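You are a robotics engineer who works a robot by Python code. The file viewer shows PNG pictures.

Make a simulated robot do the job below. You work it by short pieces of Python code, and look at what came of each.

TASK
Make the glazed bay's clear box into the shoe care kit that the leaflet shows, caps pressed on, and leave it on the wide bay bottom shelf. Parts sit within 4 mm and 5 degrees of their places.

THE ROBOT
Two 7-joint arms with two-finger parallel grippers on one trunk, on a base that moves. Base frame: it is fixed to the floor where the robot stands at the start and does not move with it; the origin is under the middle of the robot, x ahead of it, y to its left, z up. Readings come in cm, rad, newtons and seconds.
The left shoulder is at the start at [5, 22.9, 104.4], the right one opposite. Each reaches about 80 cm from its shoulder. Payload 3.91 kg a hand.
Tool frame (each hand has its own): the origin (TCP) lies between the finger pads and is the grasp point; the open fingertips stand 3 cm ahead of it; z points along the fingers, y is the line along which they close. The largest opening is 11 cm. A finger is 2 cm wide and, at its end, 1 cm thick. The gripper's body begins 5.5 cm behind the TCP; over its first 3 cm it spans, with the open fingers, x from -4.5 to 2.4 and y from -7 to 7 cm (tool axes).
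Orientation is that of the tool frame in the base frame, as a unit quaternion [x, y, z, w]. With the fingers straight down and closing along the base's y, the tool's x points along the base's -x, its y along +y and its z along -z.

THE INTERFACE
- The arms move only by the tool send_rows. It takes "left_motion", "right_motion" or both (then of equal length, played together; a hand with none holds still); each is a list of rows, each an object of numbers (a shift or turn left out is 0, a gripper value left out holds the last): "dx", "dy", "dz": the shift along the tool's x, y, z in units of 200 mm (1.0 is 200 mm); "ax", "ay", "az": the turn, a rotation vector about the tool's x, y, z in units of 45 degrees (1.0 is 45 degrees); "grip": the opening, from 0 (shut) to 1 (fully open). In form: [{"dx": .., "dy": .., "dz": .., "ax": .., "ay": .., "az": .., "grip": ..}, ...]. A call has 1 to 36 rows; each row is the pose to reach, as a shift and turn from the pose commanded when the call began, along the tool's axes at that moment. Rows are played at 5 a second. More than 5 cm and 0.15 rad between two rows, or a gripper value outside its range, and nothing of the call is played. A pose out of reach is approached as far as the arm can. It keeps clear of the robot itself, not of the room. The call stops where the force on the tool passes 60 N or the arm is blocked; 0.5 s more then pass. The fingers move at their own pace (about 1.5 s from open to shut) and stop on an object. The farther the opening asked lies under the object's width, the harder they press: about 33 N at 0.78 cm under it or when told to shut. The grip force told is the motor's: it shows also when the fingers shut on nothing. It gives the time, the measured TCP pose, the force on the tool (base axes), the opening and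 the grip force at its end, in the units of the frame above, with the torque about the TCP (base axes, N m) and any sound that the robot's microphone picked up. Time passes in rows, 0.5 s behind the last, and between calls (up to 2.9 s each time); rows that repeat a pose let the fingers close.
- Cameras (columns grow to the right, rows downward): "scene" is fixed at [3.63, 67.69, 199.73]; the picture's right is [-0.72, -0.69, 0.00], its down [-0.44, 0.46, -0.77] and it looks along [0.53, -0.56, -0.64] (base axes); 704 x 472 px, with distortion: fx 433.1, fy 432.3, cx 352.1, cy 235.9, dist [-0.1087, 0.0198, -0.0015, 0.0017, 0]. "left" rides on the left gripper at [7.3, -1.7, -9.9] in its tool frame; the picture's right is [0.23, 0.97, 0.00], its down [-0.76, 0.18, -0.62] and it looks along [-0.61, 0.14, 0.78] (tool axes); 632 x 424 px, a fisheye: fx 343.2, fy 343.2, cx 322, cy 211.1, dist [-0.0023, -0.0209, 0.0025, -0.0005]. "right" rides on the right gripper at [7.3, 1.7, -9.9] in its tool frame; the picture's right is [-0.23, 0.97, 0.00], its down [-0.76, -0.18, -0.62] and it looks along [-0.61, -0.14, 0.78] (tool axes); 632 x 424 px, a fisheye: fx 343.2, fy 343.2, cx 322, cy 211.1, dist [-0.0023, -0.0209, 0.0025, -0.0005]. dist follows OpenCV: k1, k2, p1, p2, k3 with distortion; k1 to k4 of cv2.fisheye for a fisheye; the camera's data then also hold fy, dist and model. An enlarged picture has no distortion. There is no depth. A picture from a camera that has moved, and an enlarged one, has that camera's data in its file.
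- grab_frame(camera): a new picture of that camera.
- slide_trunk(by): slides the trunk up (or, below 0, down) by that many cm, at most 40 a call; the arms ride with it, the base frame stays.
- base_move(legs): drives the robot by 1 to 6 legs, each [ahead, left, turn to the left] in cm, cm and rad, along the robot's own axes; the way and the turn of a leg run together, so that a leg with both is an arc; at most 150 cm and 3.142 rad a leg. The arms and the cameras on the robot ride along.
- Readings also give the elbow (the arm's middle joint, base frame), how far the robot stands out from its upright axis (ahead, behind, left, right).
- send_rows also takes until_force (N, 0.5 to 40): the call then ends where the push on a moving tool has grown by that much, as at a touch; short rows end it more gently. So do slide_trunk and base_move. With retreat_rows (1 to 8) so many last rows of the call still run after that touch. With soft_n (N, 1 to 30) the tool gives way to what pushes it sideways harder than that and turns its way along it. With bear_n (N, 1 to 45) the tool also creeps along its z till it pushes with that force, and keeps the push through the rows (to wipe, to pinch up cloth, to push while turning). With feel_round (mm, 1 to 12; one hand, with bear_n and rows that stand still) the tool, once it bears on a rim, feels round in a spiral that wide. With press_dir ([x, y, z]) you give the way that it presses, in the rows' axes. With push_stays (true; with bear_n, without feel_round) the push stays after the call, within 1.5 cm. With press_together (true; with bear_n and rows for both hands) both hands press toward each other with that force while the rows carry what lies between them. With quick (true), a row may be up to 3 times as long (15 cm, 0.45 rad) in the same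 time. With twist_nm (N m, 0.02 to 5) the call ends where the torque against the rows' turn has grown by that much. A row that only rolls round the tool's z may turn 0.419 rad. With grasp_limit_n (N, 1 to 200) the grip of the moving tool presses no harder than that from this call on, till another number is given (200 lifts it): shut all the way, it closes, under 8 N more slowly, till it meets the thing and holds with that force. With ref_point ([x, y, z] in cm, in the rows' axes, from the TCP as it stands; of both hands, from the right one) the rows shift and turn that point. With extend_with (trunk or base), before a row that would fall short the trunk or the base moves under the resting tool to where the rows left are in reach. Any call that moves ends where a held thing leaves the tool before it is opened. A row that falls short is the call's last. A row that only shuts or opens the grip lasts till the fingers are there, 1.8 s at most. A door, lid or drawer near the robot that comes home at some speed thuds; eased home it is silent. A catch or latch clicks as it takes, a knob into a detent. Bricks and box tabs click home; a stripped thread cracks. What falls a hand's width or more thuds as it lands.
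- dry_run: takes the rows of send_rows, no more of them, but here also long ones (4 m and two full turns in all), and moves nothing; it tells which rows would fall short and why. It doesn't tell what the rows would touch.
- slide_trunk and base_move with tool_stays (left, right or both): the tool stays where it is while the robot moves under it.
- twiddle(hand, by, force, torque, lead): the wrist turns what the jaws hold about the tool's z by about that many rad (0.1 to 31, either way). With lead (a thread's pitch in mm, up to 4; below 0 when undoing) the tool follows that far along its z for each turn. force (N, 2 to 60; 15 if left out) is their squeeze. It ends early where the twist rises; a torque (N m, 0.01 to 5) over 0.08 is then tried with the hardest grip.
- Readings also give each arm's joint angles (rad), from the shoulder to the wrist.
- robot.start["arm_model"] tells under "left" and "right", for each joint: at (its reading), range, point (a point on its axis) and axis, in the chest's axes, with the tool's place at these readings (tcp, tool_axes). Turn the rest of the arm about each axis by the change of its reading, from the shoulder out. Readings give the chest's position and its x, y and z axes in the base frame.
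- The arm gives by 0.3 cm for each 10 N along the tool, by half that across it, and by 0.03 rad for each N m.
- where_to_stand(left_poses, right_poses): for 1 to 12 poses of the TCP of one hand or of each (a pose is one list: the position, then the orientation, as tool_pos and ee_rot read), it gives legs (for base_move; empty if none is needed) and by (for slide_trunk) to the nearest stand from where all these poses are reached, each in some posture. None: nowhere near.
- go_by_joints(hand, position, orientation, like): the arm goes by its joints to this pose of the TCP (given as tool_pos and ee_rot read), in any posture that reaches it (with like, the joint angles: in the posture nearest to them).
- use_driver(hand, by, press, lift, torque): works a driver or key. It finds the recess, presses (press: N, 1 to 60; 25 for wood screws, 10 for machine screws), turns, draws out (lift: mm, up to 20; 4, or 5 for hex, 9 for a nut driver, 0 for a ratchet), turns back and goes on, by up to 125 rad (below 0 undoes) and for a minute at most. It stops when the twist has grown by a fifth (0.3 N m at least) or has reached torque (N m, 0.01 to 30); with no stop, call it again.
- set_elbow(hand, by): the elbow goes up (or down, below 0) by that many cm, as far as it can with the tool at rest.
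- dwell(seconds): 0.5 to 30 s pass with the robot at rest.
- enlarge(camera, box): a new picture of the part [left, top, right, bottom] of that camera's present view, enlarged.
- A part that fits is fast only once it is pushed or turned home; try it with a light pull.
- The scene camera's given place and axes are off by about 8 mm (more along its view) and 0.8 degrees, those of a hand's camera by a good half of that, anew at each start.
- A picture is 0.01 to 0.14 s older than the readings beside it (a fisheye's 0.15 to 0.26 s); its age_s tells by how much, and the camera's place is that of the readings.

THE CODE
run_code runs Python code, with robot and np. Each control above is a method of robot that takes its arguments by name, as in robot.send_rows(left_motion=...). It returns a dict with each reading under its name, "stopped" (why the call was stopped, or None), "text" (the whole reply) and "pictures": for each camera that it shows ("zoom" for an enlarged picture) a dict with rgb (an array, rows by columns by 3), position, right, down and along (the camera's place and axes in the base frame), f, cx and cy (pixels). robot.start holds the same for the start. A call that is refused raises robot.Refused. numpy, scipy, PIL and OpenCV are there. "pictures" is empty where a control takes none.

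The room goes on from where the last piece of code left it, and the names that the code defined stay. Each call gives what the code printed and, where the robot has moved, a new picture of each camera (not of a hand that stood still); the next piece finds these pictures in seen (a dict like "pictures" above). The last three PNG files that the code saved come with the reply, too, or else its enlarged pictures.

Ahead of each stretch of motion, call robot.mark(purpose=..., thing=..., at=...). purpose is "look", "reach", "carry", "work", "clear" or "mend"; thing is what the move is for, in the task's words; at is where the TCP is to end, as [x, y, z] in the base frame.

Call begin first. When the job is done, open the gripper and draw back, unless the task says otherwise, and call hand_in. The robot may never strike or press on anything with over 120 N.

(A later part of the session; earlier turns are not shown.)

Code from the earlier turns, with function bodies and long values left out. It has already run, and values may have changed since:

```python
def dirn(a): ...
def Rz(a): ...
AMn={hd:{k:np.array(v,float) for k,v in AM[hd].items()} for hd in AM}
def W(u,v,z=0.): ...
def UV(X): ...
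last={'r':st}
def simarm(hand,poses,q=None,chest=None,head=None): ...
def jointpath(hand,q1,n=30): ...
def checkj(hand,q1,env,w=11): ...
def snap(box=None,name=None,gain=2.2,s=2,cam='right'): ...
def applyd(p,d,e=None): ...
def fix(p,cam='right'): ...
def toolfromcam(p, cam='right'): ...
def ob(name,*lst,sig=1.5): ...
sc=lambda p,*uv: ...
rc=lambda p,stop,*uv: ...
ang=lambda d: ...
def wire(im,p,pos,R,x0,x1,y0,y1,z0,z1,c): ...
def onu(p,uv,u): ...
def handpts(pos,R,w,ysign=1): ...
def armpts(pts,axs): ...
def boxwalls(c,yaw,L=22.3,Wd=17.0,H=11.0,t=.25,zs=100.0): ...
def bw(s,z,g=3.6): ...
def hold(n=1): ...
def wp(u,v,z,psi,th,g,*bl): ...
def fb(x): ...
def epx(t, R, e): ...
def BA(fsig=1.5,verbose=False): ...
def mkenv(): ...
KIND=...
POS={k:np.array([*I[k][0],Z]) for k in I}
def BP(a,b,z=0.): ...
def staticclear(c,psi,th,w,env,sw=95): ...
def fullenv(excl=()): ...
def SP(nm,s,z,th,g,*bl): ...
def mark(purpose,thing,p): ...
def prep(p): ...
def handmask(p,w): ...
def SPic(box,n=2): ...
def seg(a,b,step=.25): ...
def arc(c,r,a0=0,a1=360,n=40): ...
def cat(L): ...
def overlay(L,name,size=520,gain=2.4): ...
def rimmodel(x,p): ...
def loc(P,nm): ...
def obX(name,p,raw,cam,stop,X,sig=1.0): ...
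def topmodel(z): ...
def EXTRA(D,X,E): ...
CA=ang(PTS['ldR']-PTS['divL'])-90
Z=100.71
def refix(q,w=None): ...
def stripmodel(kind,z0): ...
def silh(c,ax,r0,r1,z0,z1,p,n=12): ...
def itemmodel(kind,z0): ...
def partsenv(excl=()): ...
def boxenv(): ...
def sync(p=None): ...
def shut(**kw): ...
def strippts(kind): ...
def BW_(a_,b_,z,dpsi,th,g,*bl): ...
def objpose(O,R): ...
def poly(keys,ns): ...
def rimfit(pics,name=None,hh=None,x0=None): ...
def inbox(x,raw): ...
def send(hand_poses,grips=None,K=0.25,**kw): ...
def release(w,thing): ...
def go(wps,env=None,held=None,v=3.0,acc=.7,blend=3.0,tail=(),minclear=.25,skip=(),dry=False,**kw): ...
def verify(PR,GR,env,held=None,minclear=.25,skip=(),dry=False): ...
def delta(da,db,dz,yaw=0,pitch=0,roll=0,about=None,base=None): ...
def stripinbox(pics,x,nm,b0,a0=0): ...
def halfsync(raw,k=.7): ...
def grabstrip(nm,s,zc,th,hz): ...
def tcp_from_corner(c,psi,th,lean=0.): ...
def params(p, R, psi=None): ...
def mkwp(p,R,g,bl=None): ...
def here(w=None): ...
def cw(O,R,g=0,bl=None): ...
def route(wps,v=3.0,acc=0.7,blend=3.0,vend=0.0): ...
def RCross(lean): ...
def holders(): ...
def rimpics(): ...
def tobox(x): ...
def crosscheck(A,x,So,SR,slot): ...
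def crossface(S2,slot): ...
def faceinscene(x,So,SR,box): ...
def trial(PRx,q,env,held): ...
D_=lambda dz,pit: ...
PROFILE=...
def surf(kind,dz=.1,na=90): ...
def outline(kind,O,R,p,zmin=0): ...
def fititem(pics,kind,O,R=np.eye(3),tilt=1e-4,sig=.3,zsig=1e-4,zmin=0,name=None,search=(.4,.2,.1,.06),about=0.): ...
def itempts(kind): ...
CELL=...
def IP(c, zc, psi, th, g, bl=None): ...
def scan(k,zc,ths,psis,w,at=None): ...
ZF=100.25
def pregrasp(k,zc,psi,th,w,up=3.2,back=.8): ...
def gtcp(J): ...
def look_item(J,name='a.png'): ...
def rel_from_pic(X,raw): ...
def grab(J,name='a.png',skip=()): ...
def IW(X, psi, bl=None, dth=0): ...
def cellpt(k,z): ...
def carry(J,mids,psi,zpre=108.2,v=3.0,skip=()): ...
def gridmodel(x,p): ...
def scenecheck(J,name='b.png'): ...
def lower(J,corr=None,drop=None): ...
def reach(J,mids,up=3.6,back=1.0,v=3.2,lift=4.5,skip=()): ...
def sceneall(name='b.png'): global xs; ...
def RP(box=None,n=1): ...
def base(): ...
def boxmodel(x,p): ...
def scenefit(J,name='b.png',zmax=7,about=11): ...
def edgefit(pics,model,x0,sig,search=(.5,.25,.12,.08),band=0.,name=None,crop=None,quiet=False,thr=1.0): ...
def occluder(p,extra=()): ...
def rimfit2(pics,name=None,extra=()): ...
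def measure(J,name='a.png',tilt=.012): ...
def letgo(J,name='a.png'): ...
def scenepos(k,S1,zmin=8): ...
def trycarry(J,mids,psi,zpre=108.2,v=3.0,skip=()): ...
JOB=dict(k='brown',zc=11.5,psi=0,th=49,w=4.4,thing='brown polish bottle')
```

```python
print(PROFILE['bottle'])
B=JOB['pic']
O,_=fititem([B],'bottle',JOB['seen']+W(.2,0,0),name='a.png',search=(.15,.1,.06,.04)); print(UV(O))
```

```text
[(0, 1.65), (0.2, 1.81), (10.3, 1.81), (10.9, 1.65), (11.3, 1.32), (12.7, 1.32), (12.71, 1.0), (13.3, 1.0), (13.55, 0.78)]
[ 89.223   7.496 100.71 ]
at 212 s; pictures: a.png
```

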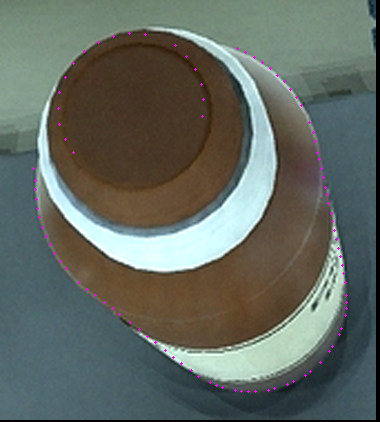

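```python
JOB['seen']=O
HELD=grab(JOB)
b0=base()
mids=[IW(b0+[0,0,4.2],0,2.5),IW(W(86,20,105.2),0,5),IW(W(66,21,106),0,5),IW(W(57.8,25,112.2),0,4),IW(W(57.8,34,112.2),0,3),IW(W(58.5,47,112.2),0,3),IW(BP(-3,0,108.7),0,2.5)]
trycarry(JOB,mids,0,v=3.8);
```

```text
plan n 6 err 0.00 sw 105 jmin 0.65@3 [(0.52, 'finger', 'brown0', 5), (0.82, 'finger', 'brown1', 3), (1.03, 'finger', 'brown2', 2), (1.25, 'body', 'teal0', 5), (3.04, 'finger', 'teal0', 5), (3.45, 'body', 'red0', 5)]
t 214.4 corner [ 89.21   7.63 112.22] off [ 0.12  0.11 -0.03] [-0.1  0.3  0.3] F [-0.4, -0.1, 0.2] T [0.02, -0.07, -0.02] w 2.45 g 32.4 sw 105 chest z 125.25
in hand: axis off centre -0.12, behind corner 0.43, base below corner 11.57
plan n 37 err 0.00 sw 125 jmin 0.26@4 [(0.65, 'held', 'C2', 34), (1.08, 'held', 'C3', 36), (1.08, 'held', 'L2', 36), (1.13, 'held', 'L1', 36), (1.2, 'held', 'wR', 25), (1.25, 'cam', 'upper', 32)]
at 214 s; pictures: scene, right, a.png
```

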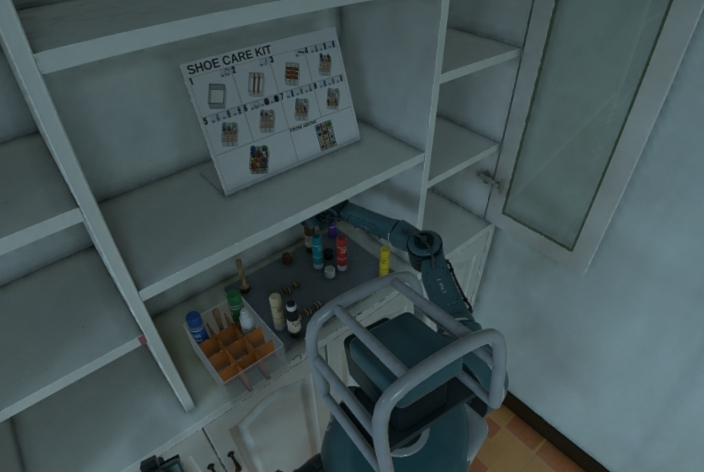

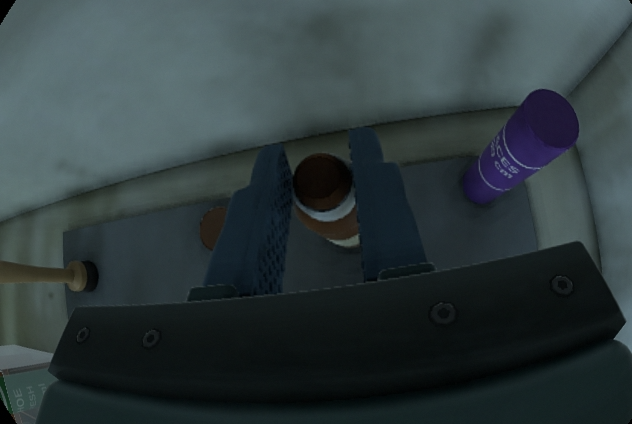

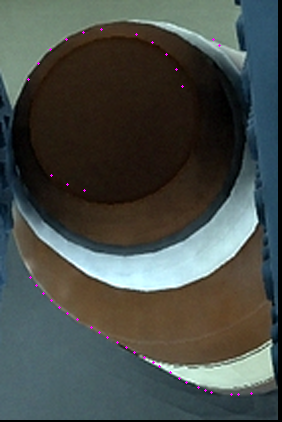

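```python
mids=[IW(b0+[0,0,4.2],0,3),IW(W(85.5,20,105.2),0,7),IW(W(66,21.5,106.2),0,7),IW(W(57.8,26,112.2),0,5),IW(W(58.5,47,112.2),0,3.5),IW(BP(-3,0,108.9),0,2.5)]
PR,GR=trycarry(JOB,mids,0,v=4.0)
if len(PR)<=36:
    carry(JOB,mids,0,v=4.0); measure(JOB); scenefit(JOB)
```

```text
plan n 35 err 0.00 sw 125 jmin 0.27@4 [(0.68, 'held', 'C2', 32), (1.08, 'held', 'C3', 34), (1.08, 'held', 'L2', 34), (1.11, 'cam', 'upper', 30), (1.13, 'held', 'L1', 34), (1.2, 'held', 'wR', 23)]
plan n 35 err 0.00 sw 125 jmin 0.27@4 [(0.68, 'held', 'C2', 32), (1.08, 'held', 'C3', 34), (1.08, 'held', 'L2', 34), (1.11, 'cam', 'upper', 30), (1.13, 'held', 'L1', 34), (1.2, 'held', 'wR', 23)]
t 221.8 corner [ 69.94  48.61 119.76] off [ 0.05  0.2  -0.01] [0.3 0.3 0.3] F [-1.0, 0.3, -1.1] T [-0.03, -0.03, -0.01] w 2.45 g 33.1 sw 126 chest z 125.14
box [66.76 48.54] yaw -0.05 rim z 111.03
by hand [-0.06 -0.02] (as gripped [-0.01 -0.  ] ) z 108.14 lean deg [-0.1  0.2]
by readings [-0.02  0.17] by scene [0.19 0.06] lean [-0.  0.]
at 222 s; pictures: scene, right, a.png, b.png
```

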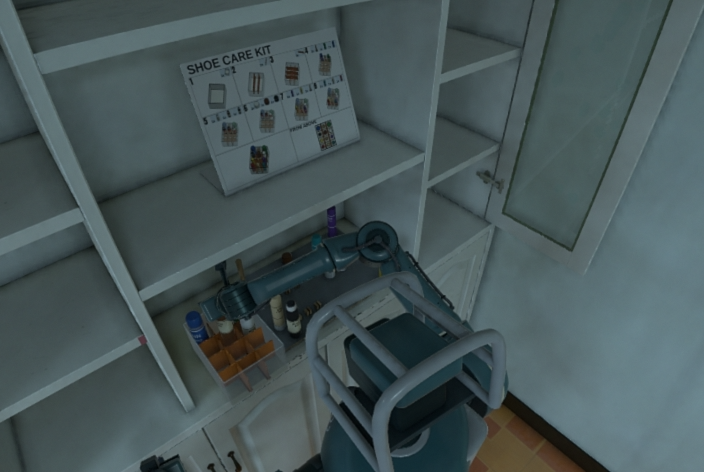

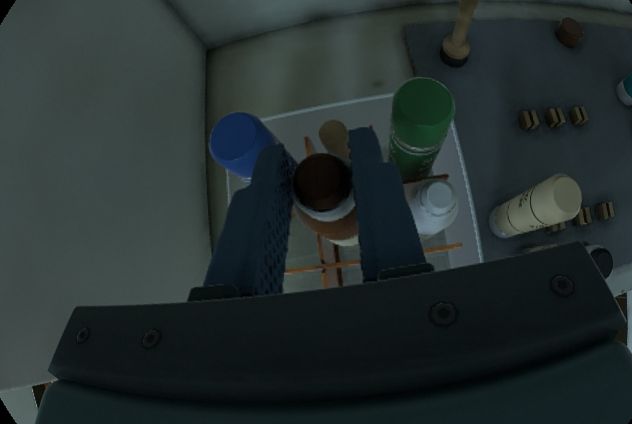

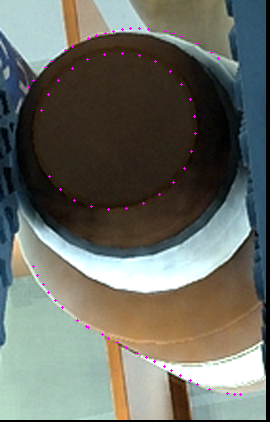

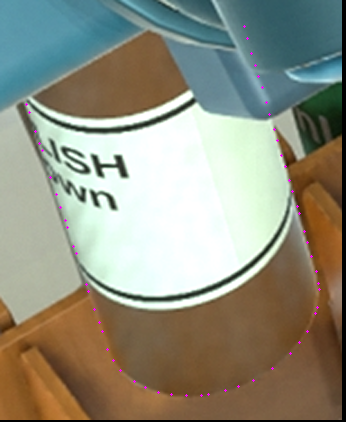

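```python
JOB['w']=4.2
if lower(JOB,(-0.03,-0.06)): letgo(JOB)
```

```text
plan n 24 err 0.00 sw 127 jmin 0.39@2 [(1.71, 'finger', 'white0', 22), (1.9, 'cam', 'upper', 0), (2.04, 'finger', 'white1', 23), (2.09, 'finger', 'white2', 23), (3.01, 'finger', 'brush11', 18), (3.2, 'finger', 'green0', 12)]
t 227.1 corner [ 70.09  48.33 111.73] off [ 0.21 -0.06  0.49] [0.  0.1 0.3] F [-0.1, 0.2, -0.1] T [-0.05, -0.05, 0.03] w 2.5 g 33.3 sw 127 chest z 125.14
  >> stopped in row 24 (right hand): the force on the tool changed by as much as was asked; the commanded pose now lies on the row's line, as far along as the tool got
base z by readings 100.16
t 227.6 corner [ 70.11  48.38 111.75] off [0.02 0.05 0.02] [0. 0. 0.] F [-0.2, 0.1, 1.1] T [-0.01, -0.01, -0.01] w 4.22 g 0.0 sw 127 chest z 125.14
box [66.66 48.35] yaw -0.13 rim z 110.90
brown stands off its place by [-0.01  0.  ]
at 228 s; pictures: scene, right, a.png
```

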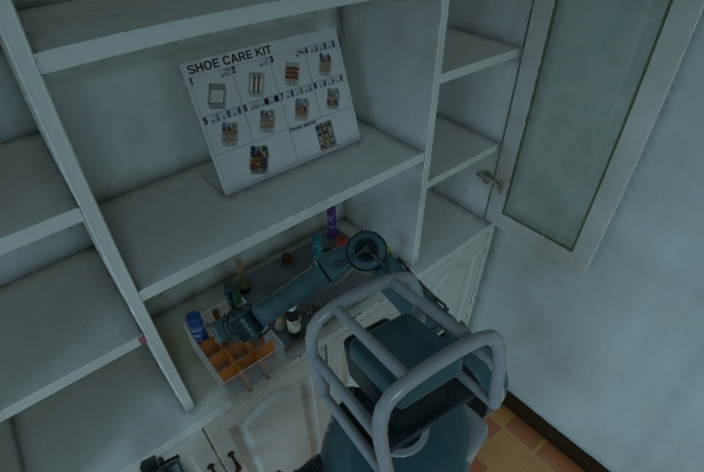

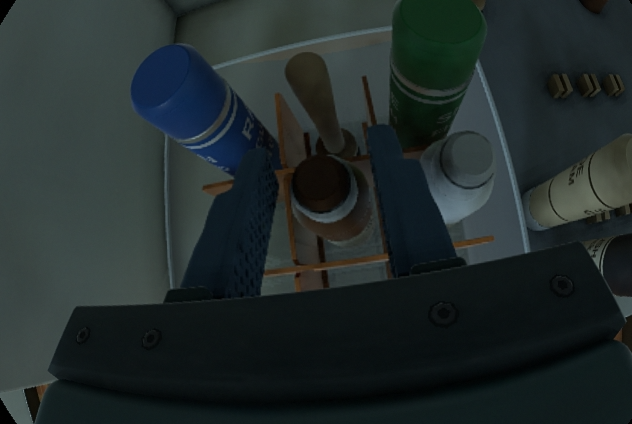

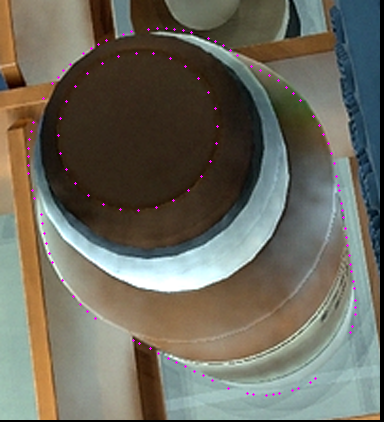

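```python
A=rimpics(); x=rimfit2(A); G=RP([210,20,430,300]); Oh,Rh=tobox(x)
O,Ro=fititem([G],'bottle',Oh+Rh@[2.75+.15,0,ZF],name='a.png',search=(.15,.1,.06,.04)); print(((O-Oh)@Rh)[:2]-CELL['brown'])
O,Ro=fititem([G],'bottle',Oh+Rh@[2.75+.15,0,ZF],name='b.png',search=(.15,.1,.06,.04),tilt=.02,zsig=.2); print(((O-Oh)@Rh)-[*CELL['brown'],0],np.degrees(Ro[:,2]@Rh))
print('pick'); scan('black',11.5,[45,50,55],[-20,-10,0,10,20],4.2)
print('place'); scan('black',11.5,[45,50,55],[-20,-10,0,10,20],4.2,at=cellpt('black',ZF))
```

```text
box [66.66 48.35] yaw -0.13 rim z 110.90
[0.106 0.031]
[  0.18    0.002 100.256] [-0.614  0.071 57.292]
pick
45: -20 0.7 fing/cream0 | -10 1.22 fing/cream0 | 0 1.62 fing/cream0 | 10 2.03 fing/cream0 | 20 2.48 fing/cream0 | 
50: -20 0.83 fing/cream0 | -10 1.35 fing/cream0 | 0 1.75 fing/cream0 | 10 2.16 fing/cream0 | 20 2.59 fing/cream0 | 
55: -20 0.97 fing/cream0 | -10 1.49 fing/cream0 | 0 1.89 fing/cream0 | 10 2.29 fing/cream0 | 20 2.71 fing/cream0 | 
place
45: -20 0.72 body/divL | -10 0.75 fing/wL | 0 0.75 fing/wL | 10 0.75 fing/wL | 20 0.75 fing/wL | 
50: -20 0.57 body/divL | -10 0.75 fing/wL | 0 0.75 fing/wL | 10 0.75 fing/wL | 20 0.75 fing/wL | 
55: -20 0.57 body/divL | -10 0.75 fing/wL | 0 0.75 fing/wL | 10 0.75 fing/wL | 20 0.66 fing/brown1 |
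at 228 s; pictures: a.png, b.png
```

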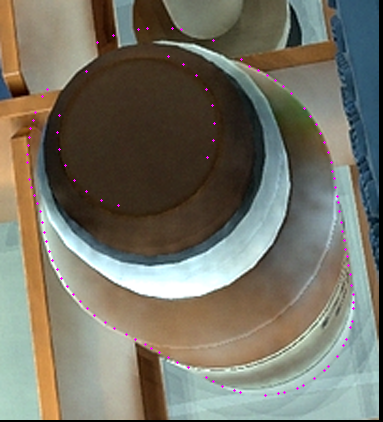

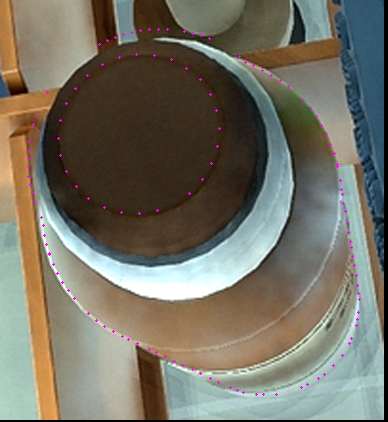

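```python
POS['brown']=BP(2.75+.08,0.02,ZF)
JOB=dict(k='black',zc=11.5,psi=0,th=50,w=4.2,thing='black polish bottle')
reach(JOB,[wp(64,38,116.3,0,50,4.2,4)],up=3.4,back=.8,lift=4.4,v=3.2)
```

```text
plan n 15 err 0.00 sw 123 jmin 0.35@4 [(0.53, 'finger', 'brown0', 0), (0.7, 'finger', 'brown1', 0), (0.94, 'finger', 'white0', 0), (1.0, 'finger', 'brown2', 0), (1.25, 'finger', 'white1', 0), (1.34, 'finger', 'white2', 0)]
t 230.9 corner [ 62.52  31.81 115.61] off [-0.18 -0.06 -0.  ] [-0.1 -0.1 -0.6] F [0.3, 0.1, -0.3] T [0.0, -0.01, 0.0] w 4.22 g 0.0 sw 123 chest z 125.0
black seen at [ 63.31  31.68 100.71] moved from map [-0.03 -0.21 -0.  ] pic-cmd [-0.09 -0.12  0.07]
at 231 s; pictures: scene, right, a.png
```

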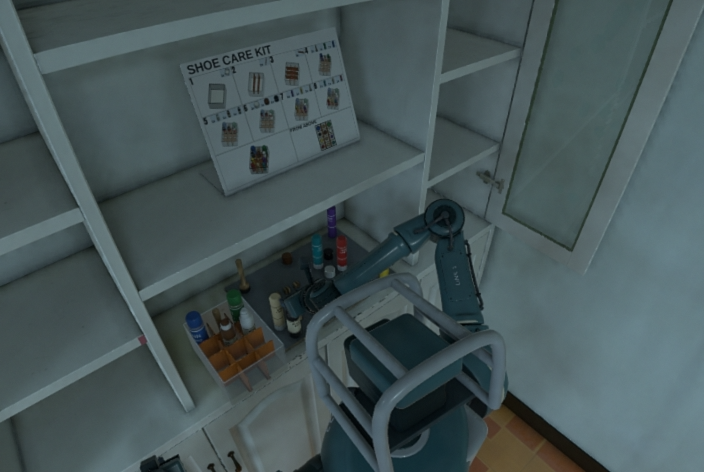

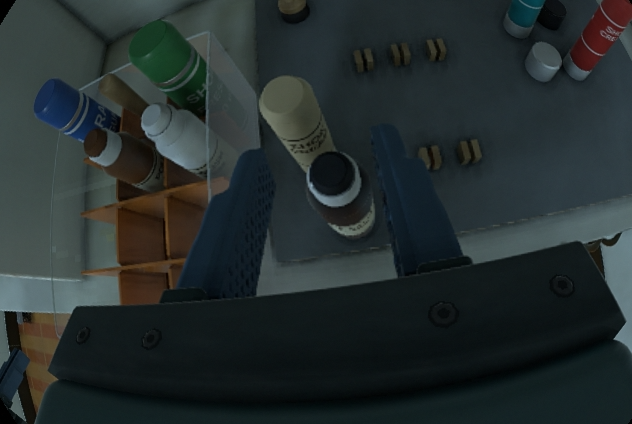

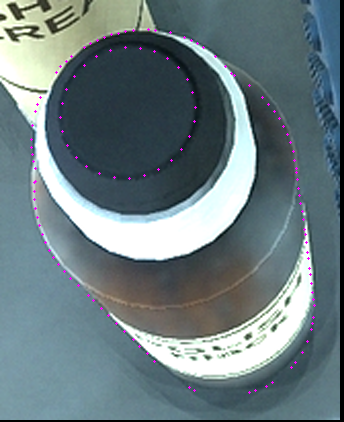

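```python
HELD=grab(JOB)
b0=base()
mids=[IW(b0+[0,0,4],0,3),IW(W(61.8,32.8,112.0),0,3),IW(W(61.5,52.5,112.0),0,3),IW(BP(-2.3,5.6,108.7),0,2.5)]
trycarry(JOB,mids,0,v=3.2);
```

```text
plan n 6 err 0.00 sw 123 jmin 0.35@4 [(0.39, 'finger', 'black0', 5), (0.75, 'finger', 'black1', 3), (1.04, 'finger', 'black2', 2), (1.7, 'finger', 'cream0', 4), (5.02, 'finger', 'wR', 5), (6.24, 'body', 'black2', 5)]
t 233.1 corner [ 63.52  31.88 112.2 ] off [-0.02  0.08  0.02] [-0.2  0.  -0.2] F [-0.3, 0.3, 1.0] T [0.01, 0.0, -0.02] w 2.48 g 33.3 sw 123 chest z 125.07
in hand: axis off centre -0.04, behind corner 0.21, base below corner 11.47
plan n 23 err 0.00 sw 131 jmin 0.23@2 [(0.66, 'held', 'C2', 20), (0.72, 'held', 'wL', 21), (1.0, 'held', 'wR', 9), (1.08, 'held', 'C3', 22), (1.28, 'held', 'L1', 22), (1.33, 'cam', 'upper', 18)]
at 233 s; pictures: scene, right, a.png
```

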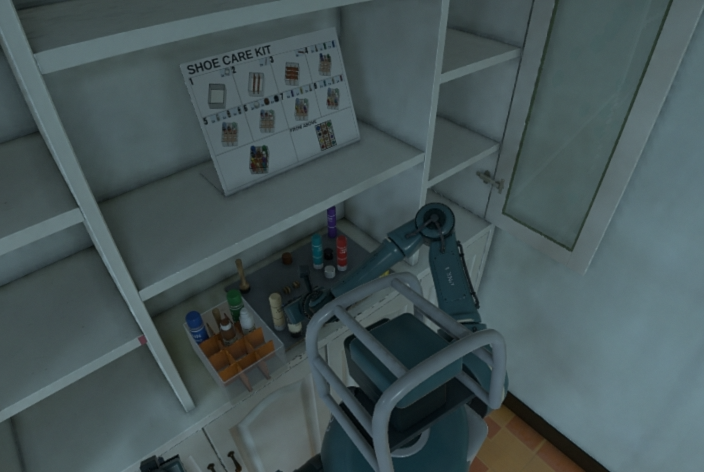

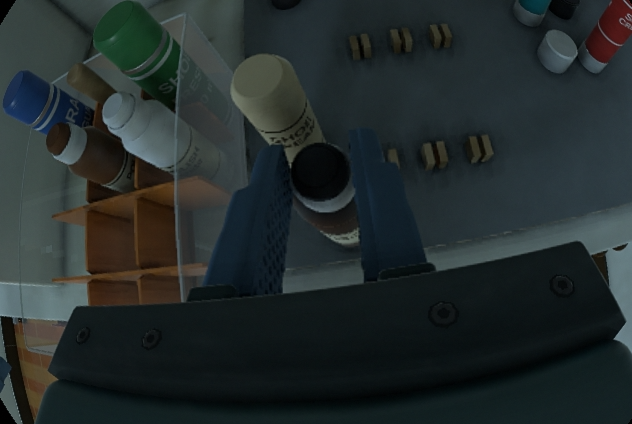

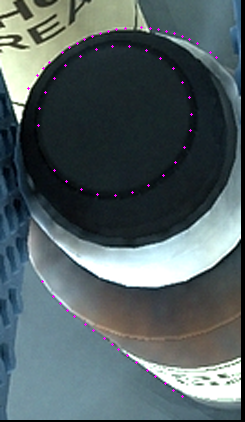

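```python
carry(JOB,mids,0,v=3.2); measure(JOB); scenefit(JOB)
```

```text
plan n 23 err 0.00 sw 131 jmin 0.23@2 [(0.66, 'held', 'C2', 20), (0.72, 'held', 'wL', 21), (1.0, 'held', 'wR', 9), (1.08, 'held', 'C3', 22), (1.28, 'held', 'L1', 22), (1.33, 'cam', 'upper', 18)]
t 238.2 corner [ 69.58  54.3  119.7 ] off [-0.1   0.12  0.03] [-0.  0.  0.] F [0.2, -0.3, -0.7] T [0.01, 0.02, 0.01] w 2.48 g 33.1 sw 131 chest z 125.02
box [66.56 48.42] yaw -0.04 rim z 110.96
by hand [ 0.16 -0.16] (as gripped [ 0.09 -0.15] ) z 108.27 lean deg [-0.4  0.3]
by readings [-0.06  0.08] by scene [ 0.31 -0.06] lean [-0.1  0. ]
at 238 s; pictures: scene, right, a.png, b.png
```

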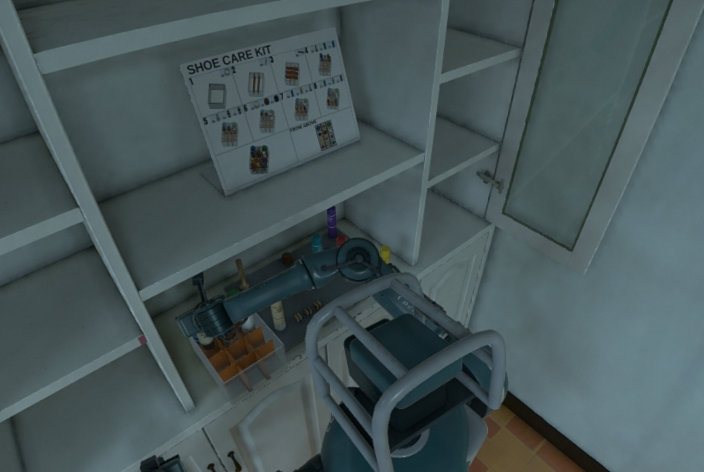

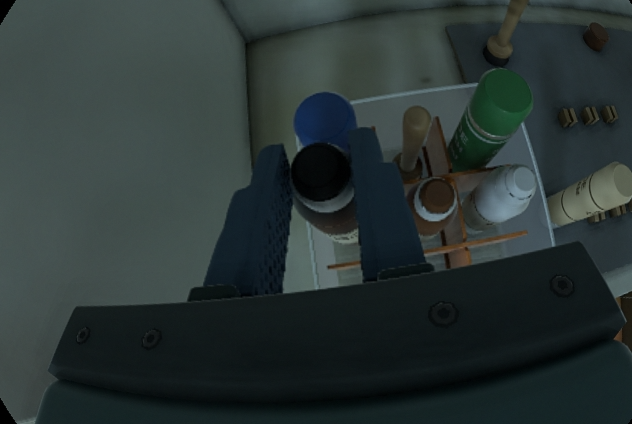

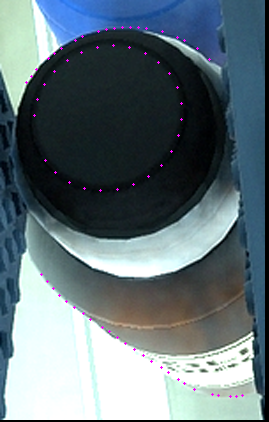

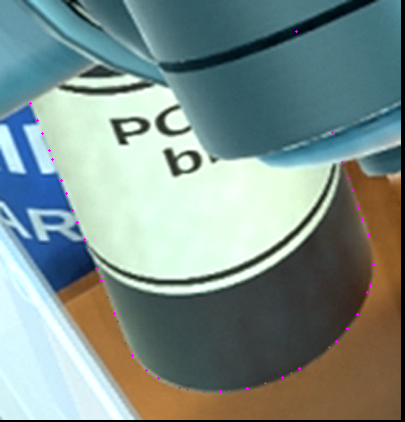

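```python
if lower(JOB,(-0.12,0.02)): letgo(JOB)
```

```text
plan n 24 err 0.00 sw 132 jmin 0.19@2 [(0.24, 'finger', 'wL', 23), (1.77, 'finger', 'brown0', 20), (2.09, 'cam', 'upper', 0), (2.2, 'finger', 'brown1', 23), (2.22, 'finger', 'brown2', 23), (2.33, 'finger', 'blue0', 12)]
t 243.4 corner [ 69.57  54.32 111.55] off [0.03 0.09 0.46] [-0.  -0.1  0. ] F [-0.3, -0.7, -0.1] T [0.01, 0.01, -0.04] w 2.48 g 33.1 sw 133 chest z 125.09
  >> stopped in row 24 (right hand): the force on the tool changed by as much as was asked; the commanded pose now lies on the row's line, as far along as the tool got
base z by readings 100.08
t 244.2 corner [ 69.39  54.22 111.63] off [-0.18 -0.1   0.08] [0. 0. 0.] F [0.3, 0.0, -0.5] T [0.02, -0.02, 0.0] w 4.16 g 0.0 sw 133 chest z 125.09
box [66.56 48.5 ] yaw -0.10 rim z 110.95
black stands off its place by [0.01 0.06]
at 244 s; pictures: scene, right, a.png
```

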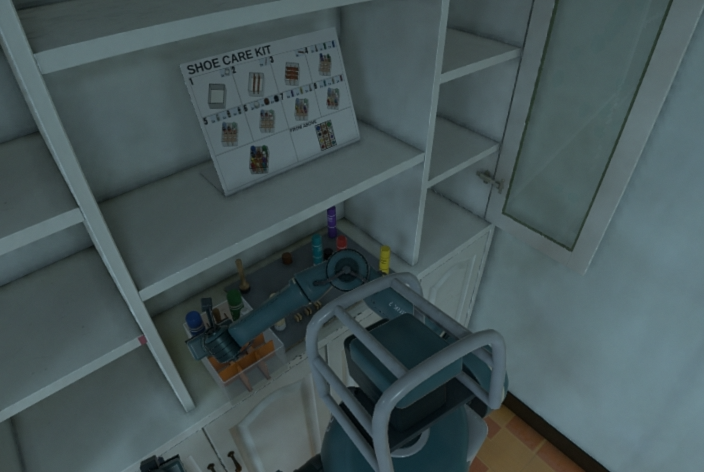

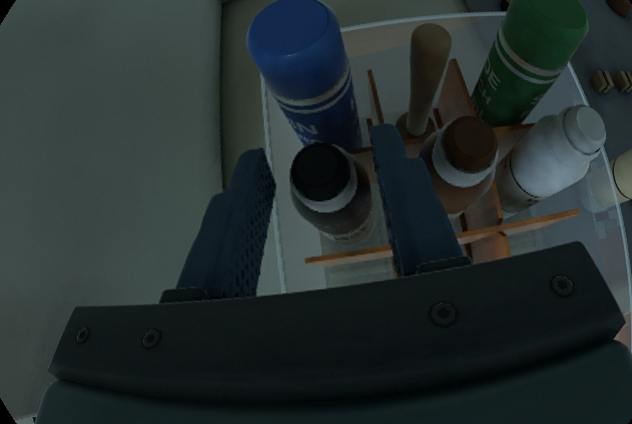

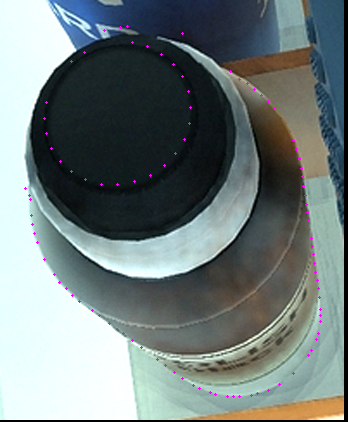

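```python
print(PROFILE)
Zb=robot.enlarge(camera='right',box=[430,95,620,222])
Zs=robot.enlarge(camera='scene',box=[245,95,290,140])
Zs=robot.enlarge(camera='scene',box=[235,138,285,180])
```

```text
{'can': [(0, 1.8), (0.25, 2.0), (11.3, 2.02), (11.6, 1.97), (14.6, 1.95), (15.1, 1.63)], 'brush': [(0, 1.45), (0.3, 1.6), (1.5, 1.6), (1.55, 1.52), (2.4, 1.52), (2.65, 1.25), (2.7, 0.66), (12.3, 0.92), (12.85, 0.82), (13.15, 0.5)], 'bottle': [(0, 1.65), (0.2, 1.81), (10.3, 1.81), (10.9, 1.65), (11.3, 1.32), (12.7, 1.32), (12.71, 1.0), (13.3, 1.0), (13.55, 0.78)], 'cream': [(0, 1.5), (0.1, 1.58), (12.5, 1.56), (13.3, 1.17)], 'lace': [(0, 1.42), (0.1, 1.5), (12.55, 1.5), (12.65, 1.42)], 'cap': [(0, 1.7), (2.65, 1.7), (2.8, 1.56)], 'capped': [(0, 1.65), (0.2, 1.81), (10.3, 1.81), (10.9, 1.65), (11.3, 1.32), (11.35, 1.7), (14.0, 1.7), (14.15, 1.56)]}
at 244 s; pictures: 501_zoom.png, 502_zoom.png, 503_zoom.png
```

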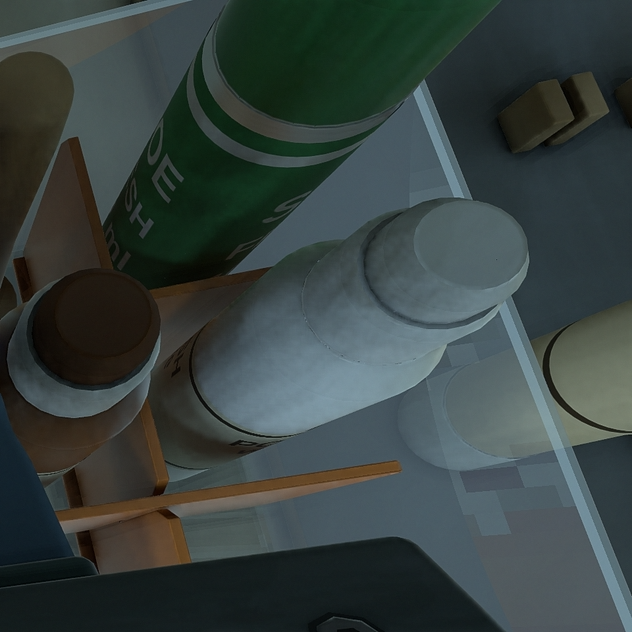

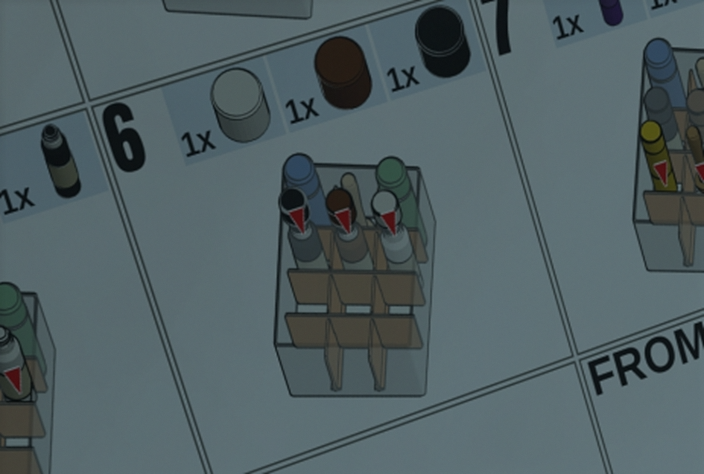

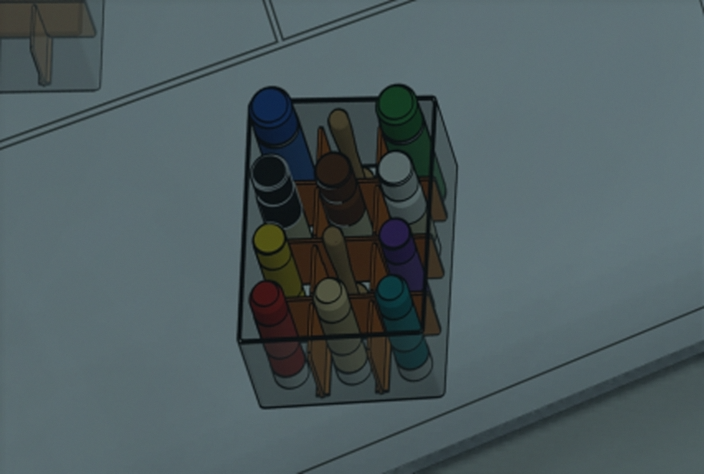

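```python
Wp=RP([520,85,625,190],2); Bp=RP([415,100,520,205],2); Kp=RP([270,130,375,235],2)
def circs(c,L,n=60):
    t=np.linspace(0,2*np.pi,n,endpoint=False)
    return np.vstack([np.c_[c[0]+r*np.cos(t),c[1]+r*np.sin(t),np.full(n,c[2]+z)] for z,r in L])
Oh,Rh=tobox(rimfit2(rimpics()))
L=[(11.3,1.32),(12.5,1.32),(12.5,1.15),(13.2,1.12),(13.55,.8)]
cs={k:Oh+Rh@[*CELL[k],ZF] for k in('white','brown','black')}
overlay([(Wp,circs(cs['white'],L),None),(Bp,circs(cs['brown'],L),None)],'a.png',size=560,gain=2.2)
```

```text
box [66.55 48.49] yaw -0.10 rim z 110.96
at 244 s; pictures: a.png
```

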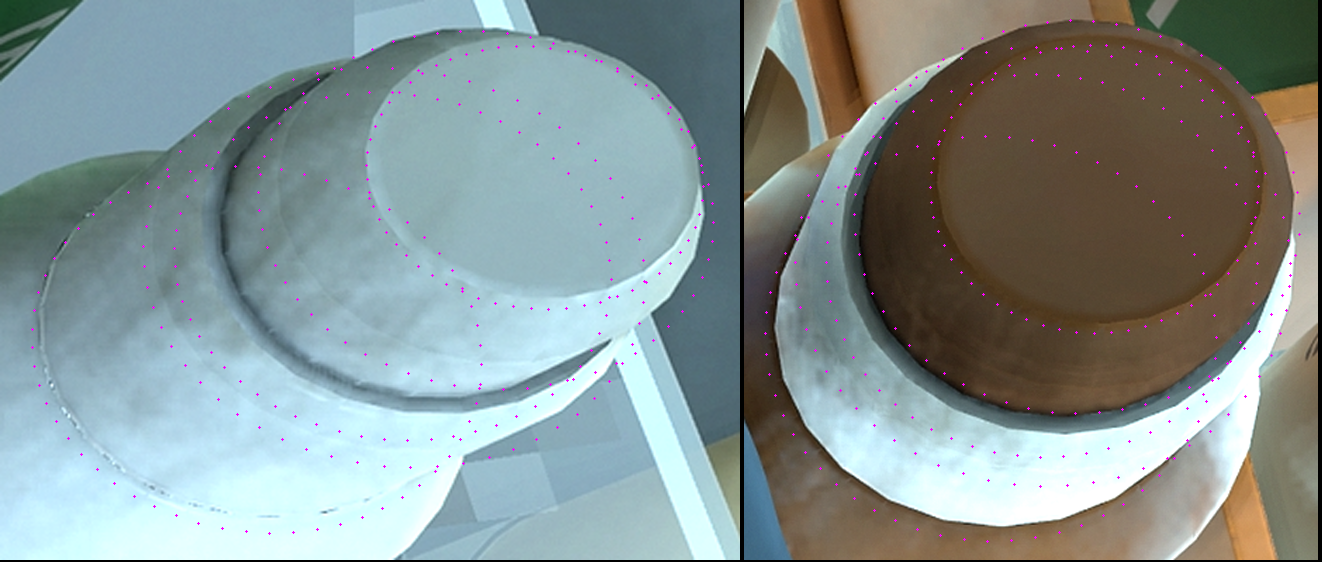

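```python
PROFILE['bottle']=[(0,1.65),(0.2,1.81),(10.3,1.81),(10.9,1.65),(11.3,1.28),(12.45,1.27),(12.76,1.17),(12.77,1.09),(13.2,1.09),(13.55,0.8)]
def topmodel(c,p,par=(11.3,1.28,12.76,1.17,13.55,.8),full=True):
    a=np.degrees(np.arctan2(*(p['position']-c)[[1,0]])); out=[]
    out.append(arc(c+[0,0,par[0]],par[1],a-70,a+70,24)); out.append(arc(c+[0,0,par[2]],par[3],a-70,a+70,24)); out.append(arc(c+[0,0,par[4]],par[5],n=48))
    return np.vstack([o[0] for o in out]),np.vstack([o[1] for o in out])
pics=[Wp,Bp,Kp]; keys=['white','brown','black']; ids={id(p):i for i,p in enumerate(pics)}
def md(x,p):
    i=ids[id(p)]; return topmodel(cs[keys[i]]+[x[2*i],x[2*i+1],0],p,x[6:12])
x=edgefit(pics,md,[0]*6+[11.3,1.28,12.76,1.17,13.55,.8],[.2]*6+[.15,.05,.15,.05,.02,.05],search=(.12,.06,.03,.02),name='a.png',thr=.5)
for k in('capw','capb','capk'):
    print(k)
    scan(k,.7,[20,30,40,50],{'capw':[-60,-50,-40,-30,-20,0],'capb':[-40,-30,-20,-10,0,10],'capk':[50,60,70,80,90]}[k],4.4)
```

```text
fit [ 0.061 -0.018  0.045 -0.049 -0.034  0.05  11.347  1.293 12.76   1.147 13.549  0.797] n [94, 93, 89]
capw
20: -60 0.07 fing/teal0 | -50 -0.01 fing/red0 | -40 -0.4 fing/red0 | -30 -0.38 fing/red0 | -20 -0.6 body/red0 | 0 -1.48 body/red0 | 
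30: -60 0.13 fing/teal0 | -50 0.12 fing/teal0 | -40 -0.28 fing/red0 | -30 -0.35 fing/red0 | -20 -0.23 fing/red0 | 0 -0.7 body/red0 | 
40: -60 0.19 fing/teal0 | -50 0.26 fing/teal0 | -40 -0.11 fing/red0 | -30 -0.28 fing/red0 | -20 -0.08 fing/red0 | 0 -0.37 fing/red0 | 
50: -60 0.29 fing/teal0 | -50 0.46 fing/teal0 | -40 0.1 fing/red0 | -30 -0.16 fing/red0 | -20 -0.08 fing/red0 | 0 -0.32 fing/red0 | 
capb
20: -40 -9 reac/ | -30 -9 reac/ | -20 -9 reac/ | -10 -9 reac/ | 0 -9 reac/ | 10 -9 reac/ | 
30: -40 -9 reac/ | -30 -9 reac/ | -20 -9 reac/ | -10 -9 reac/ | 0 -9 reac/ | 10 -9 reac/ | 
40: -40 -9 reac/ | -30 0.66 fing/mat | -20 0.66 fing/mat | -10 0.11 body/teal0 | 0 -1.31 body/teal0 | 10 -1.52 body/teal0 | 
50: -40 0.66 fing/mat | -30 0.66 fing/mat | -20 0.66 fing/mat | -10 0.11 body/teal0 | 0 -1.31 body/teal0 | 10 -1.49 body/teal0 | 
capk
20: 50 -9 reac/ | 60 -9 reac/ | 70 -9 reac/ | 80 -9 reac/ | 90 -9 reac/ | 
30: 50 -9 reac/ | 60 -9 reac/ | 70 -9 reac/ | 80 -9 reac/ | 90 -9 reac/ | 
40: 50 -9 reac/ | 60 -9 reac/ | 70 -9 reac/ | 80 -9 reac/ | 90 -9 reac/ | 
50: 50 -9 reac/ | 60 -9 reac/ | 70 -9 reac/ | 80 -9 reac/ | 90 -9 reac/ |
at 244 s; pictures: a.png
```

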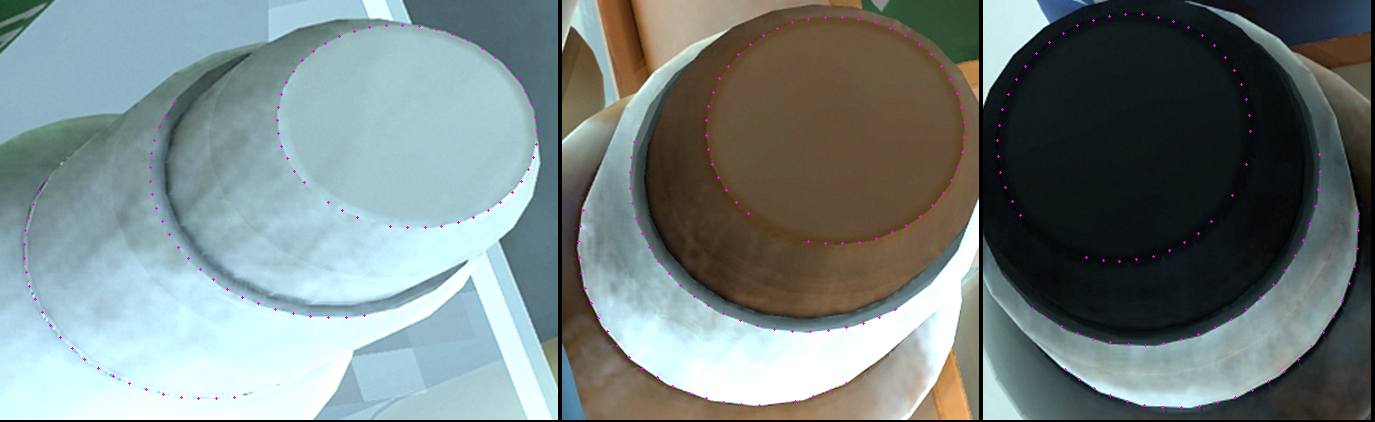

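```python
TOPS={k:np.array(CELL[k])+(x[2*i:2*i+2]@Rh[:2,:2]) for i,k in enumerate(keys)}; print(TOPS)
for k in keys: POS[k]=BP(*TOPS[k],ZF)
TOPPAR=tuple(x[6:12])
EOFF=0.0
scan('capw',.6,[50,55,60],[-52,-48,-44,-40],4.2)
JOB=dict(k='capw',zc=.6,psi=-47,th=55,w=4.2,thing='white cap')
def tryreach(J,mids,up=3.6,back=1.0,v=3.2,lift=4.5,skip=()):
    c0=here(); top=[*(np.array(c0[:3])+[0,0,lift]-dirn(c0[3])*.8),*c0[3:6],2.0]
    return go([c0,top]+mids+[pregrasp(J['k'],J['zc'],J['psi'],J['th'],J['w'],up,back)],fullenv(),v=v,skip=skip,dry=True)
mids=[wp(68.5,34,116.4,-20,52,4.2,4),wp(70,21,113,-42,55,4.2,5)]
PR,GR=tryreach(JOB,mids,up=3.3,back=1.2,v=3.4)
sim=simarm('right',PR); print(sim[-1][0].round(2), AMn['right']['range'].T)
```

```text
{'white': array([ 2.813, -5.801]), 'brown': array([ 2.8  , -0.044]), 'black': array([2.71 , 5.836])}
50: -52 0.56 fing/mat | -48 0.56 fing/mat | -44 0.45 fing/red0 | -40 0.28 fing/red0 | 
55: -52 0.56 fing/mat | -48 0.56 fing/mat | -44 0.56 fing/mat | -40 0.41 fing/red0 | 
60: -52 0.56 fing/mat | -48 0.56 fing/mat | -44 0.56 fing/mat | -40 0.54 fing/red0 | 
plan n 24 err 0.00 sw 136 jmin 0.06@3 [(0.34, 'finger', 'black0', 0), (0.65, 'finger', 'black1', 0), (0.74, 'finger', 'wL', 0), (0.95, 'finger', 'black2', 0), (1.1, 'finger', 'brown0', 0), (1.31, 'finger', 'capw0', 23)]
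[ 2.01  0.42 -2.5   1.57 -2.11  1.22  2.15] [[-1.152 -0.401 -2.566  0.035 -2.862 -2.007 -3.002]
 [ 2.967  2.566  2.566  2.513  2.862  2.007  3.002]]
at 244 s; pictures: none, as the robot has not moved
```

```python
reach(JOB,mids,up=3.3,back=1.2,v=3.4); print(last['r']['right_joint angles'])
B2=RP([130,0,530,300],1); pt,Rt=toolfromcam(B2['raw'])
for k,nm in(('teal','b.png'),('red','c.png')):
    try:
        O,_=fititem([B2],'cream',POS[k],name=nm); print(k,UV(O).round(2),'rel. to cap',UV(O-JOB['seen']).round(2),'map',UV(POS[k]-POS['capw']).round(2))
    except Exception as e: print(k,e)
```

```text
plan n 24 err 0.00 sw 136 jmin 0.06@3 [(0.34, 'finger', 'black0', 0), (0.65, 'finger', 'black1', 0), (0.74, 'finger', 'wL', 0), (0.95, 'finger', 'black2', 0), (1.1, 'finger', 'brown0', 0), (1.31, 'finger', 'capw0', 23)]
t 249.4 corner [ 74.31  10.87 104.39] off [-0.09  0.09 -0.21] [ 0.1  0.3 -0.2] F [-0.4, -0.4, 0.1] T [-0.03, -0.03, 0.02] w 4.16 g 0.0 sw 118 chest z 125.13
capw seen at [ 75.03   9.76 100.71] moved from map [-0.21 -0.14 -0.  ] pic-cmd [-0.33 -0.13 -0.08]
[1.826, 0.578, -2.182, 1.569, -2.297, 1.401, 2.011]
teal [ 80.6   10.21 100.71] rel. to cap [5.57 0.45 0.  ] map [5.37 0.46 0.  ]
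red [ 74.85   4.72 100.71] rel. to cap [-0.18 -5.04  0.  ] map [-0.26 -4.93  0.  ]
at 249 s; pictures: scene, right, a.png, b.png, c.png
```

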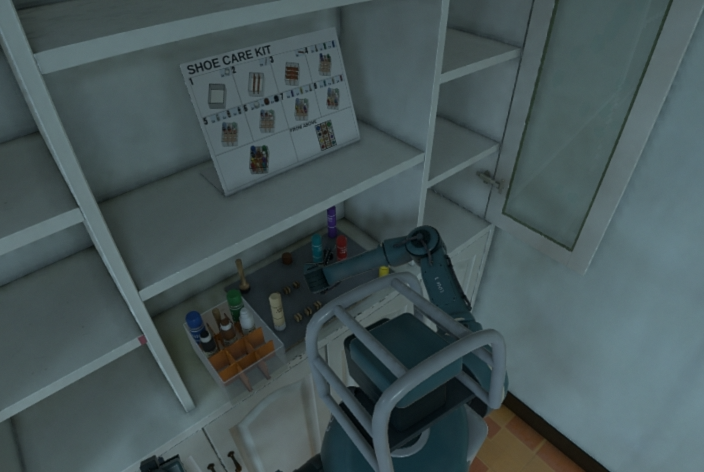

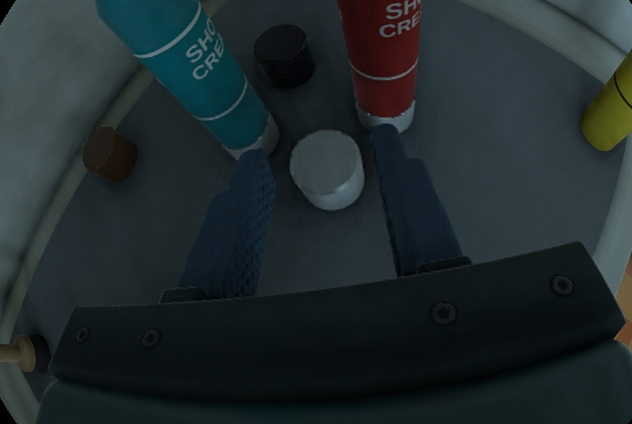

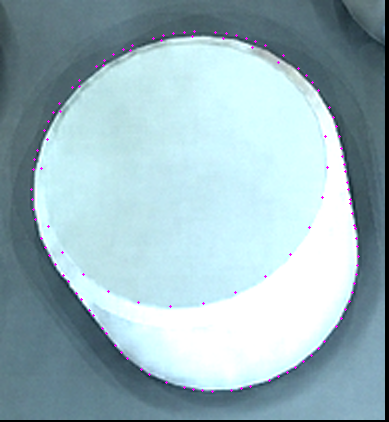

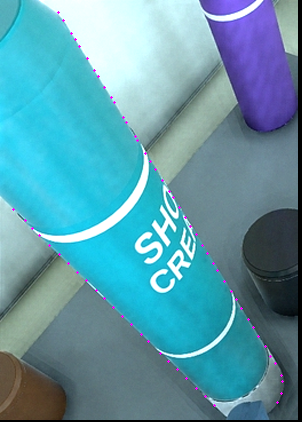

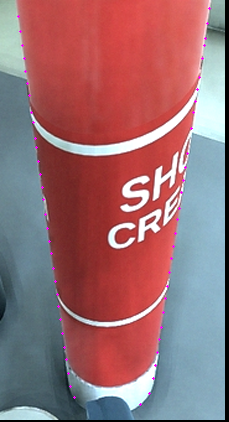

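```python
def seeothers(ks,box=[0,0,632,300],names=()):
    B2=RP(box,1); out={}
    for i,k in enumerate(ks):
        O,_=fititem([B2],KIND[k],POS[k],name=names[i] if i<len(names) else None); out[k]=rel_from_pic(O,B2['raw']); print(k,UV(out[k]).round(2),'map',UV(POS[k]).round(2))
    return out
oth=seeothers(['teal','red','capw','capk'],[130,0,530,300],['b.png'])
for k in('teal','red','capk'): POS[k]=np.r_[oth[k][:2],Z]
HELD=grab(JOB)
```

```text
teal [ 80.95  10.33 100.82] map [ 80.61  10.36 100.71]
red [ 75.19   4.85 100.8 ] map [ 74.98   4.97 100.71]
capw [ 75.38   9.9  100.8 ] map [ 75.24   9.9  100.71]
capk [ 82.23   5.04 100.82] map [ 82.01   5.08 100.71]
plan n 6 err 0.00 sw 119 jmin 0.36@3 [(0.38, 'finger', 'capw0', 2), (0.6, 'finger', 'mat', 5), (0.86, 'finger', 'red0', 4), (1.06, 'finger', 'teal0', 4), (1.35, 'finger', 'shelf', 5), (2.55, 'body', 'holders', 5)]
t 251.4 corner [ 75.22   9.67 101.18] off [-0.15 -0.22 -0.17] [-0.1  0.1  0.1] F [0.0, 0.4, -0.8] T [0.02, -0.04, -0.03] w 3.3 g 32.8 sw 119 chest z 125.13
in hand: axis off centre -0.02, behind corner 0.08, base below corner 0.54
at 251 s; pictures: scene, right, b.png, a.png
```

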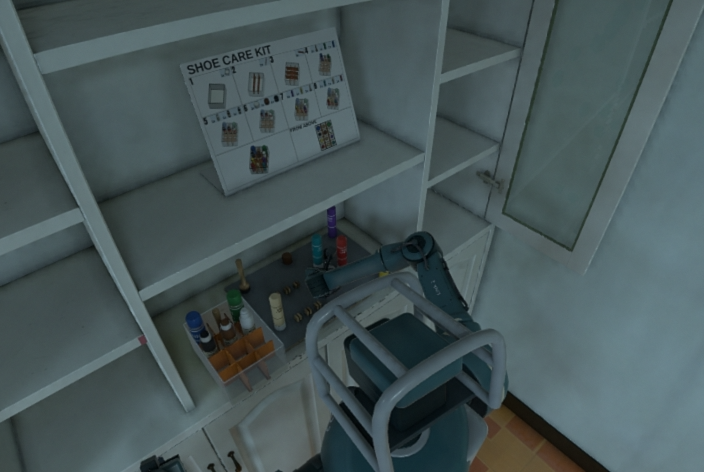

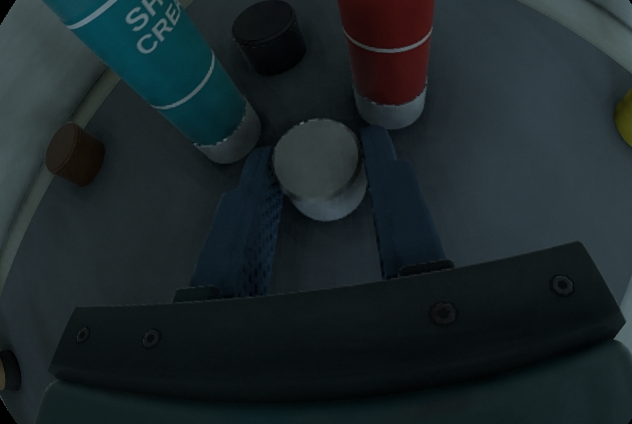

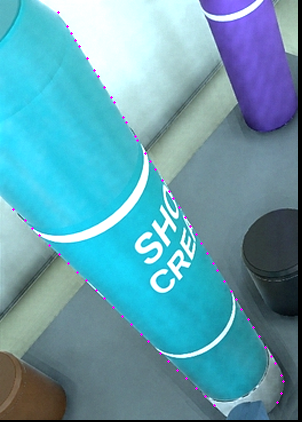

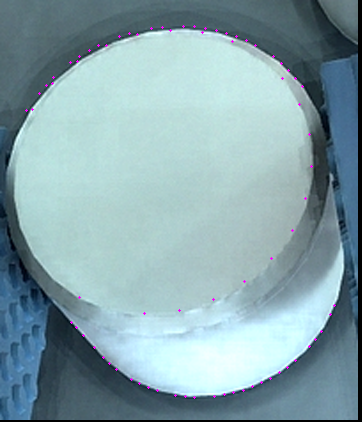

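```python
BOT={'capw':'white','capb':'brown','capk':'black'}
def toppt(k,z): return BP(*TOPS[BOT[k]],z)
def capcarry(J,mids,psi=0,z=114.7,v=3.2,dry=False,skip=()):
    k=J['k']; J['ppsi']=psi
    if not dry: mark("carry",J['thing'],objpose(toppt(k,ZF+11.1),Rz(psi+CA))[0])
    return go([here(0)]+mids+[IW(toppt(k,z),psi)],fullenv((k,)),HELD,skip=[('held','mat'),('held','shelf'),*skip],v=v,dry=dry)
b0=base()
mids=[IW(b0+[0,0,3.5]-dirn(-47+CA)*1.2,-47,3),IW(W(70.5,20,113.5),-30,6),IW(W(69.5,31,115.5),-8,4),IW(W(69.5,39,115.4),0,2)]
PR,GR=capcarry(JOB,mids,dry=True)
capcarry(JOB,mids);
```

```text
plan n 20 err 0.00 sw 117 jmin 0.37@3 [(0.71, 'finger', 'mat', 0), (0.99, 'finger', 'red0', 0), (1.01, 'held', 'white2', 18), (1.27, 'held', 'cream0', 12), (1.37, 'finger', 'teal0', 0), (1.46, 'finger', 'shelf', 0)]
plan n 20 err 0.00 sw 117 jmin 0.37@3 [(0.71, 'finger', 'mat', 0), (0.99, 'finger', 'red0', 0), (1.01, 'held', 'white2', 18), (1.27, 'held', 'cream0', 12), (1.37, 'finger', 'teal0', 0), (1.46, 'finger', 'shelf', 0)]
t 255.8 corner [ 69.56  42.66 115.27] off [-0.05  0.08  0.04] [ 0.2  0.  -0.2] F [0.2, -0.4, 0.3] T [0.0, 0.0, -0.02] w 3.3 g 33.4 sw 117 chest z 125.06
at 256 s; pictures: scene, right
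```

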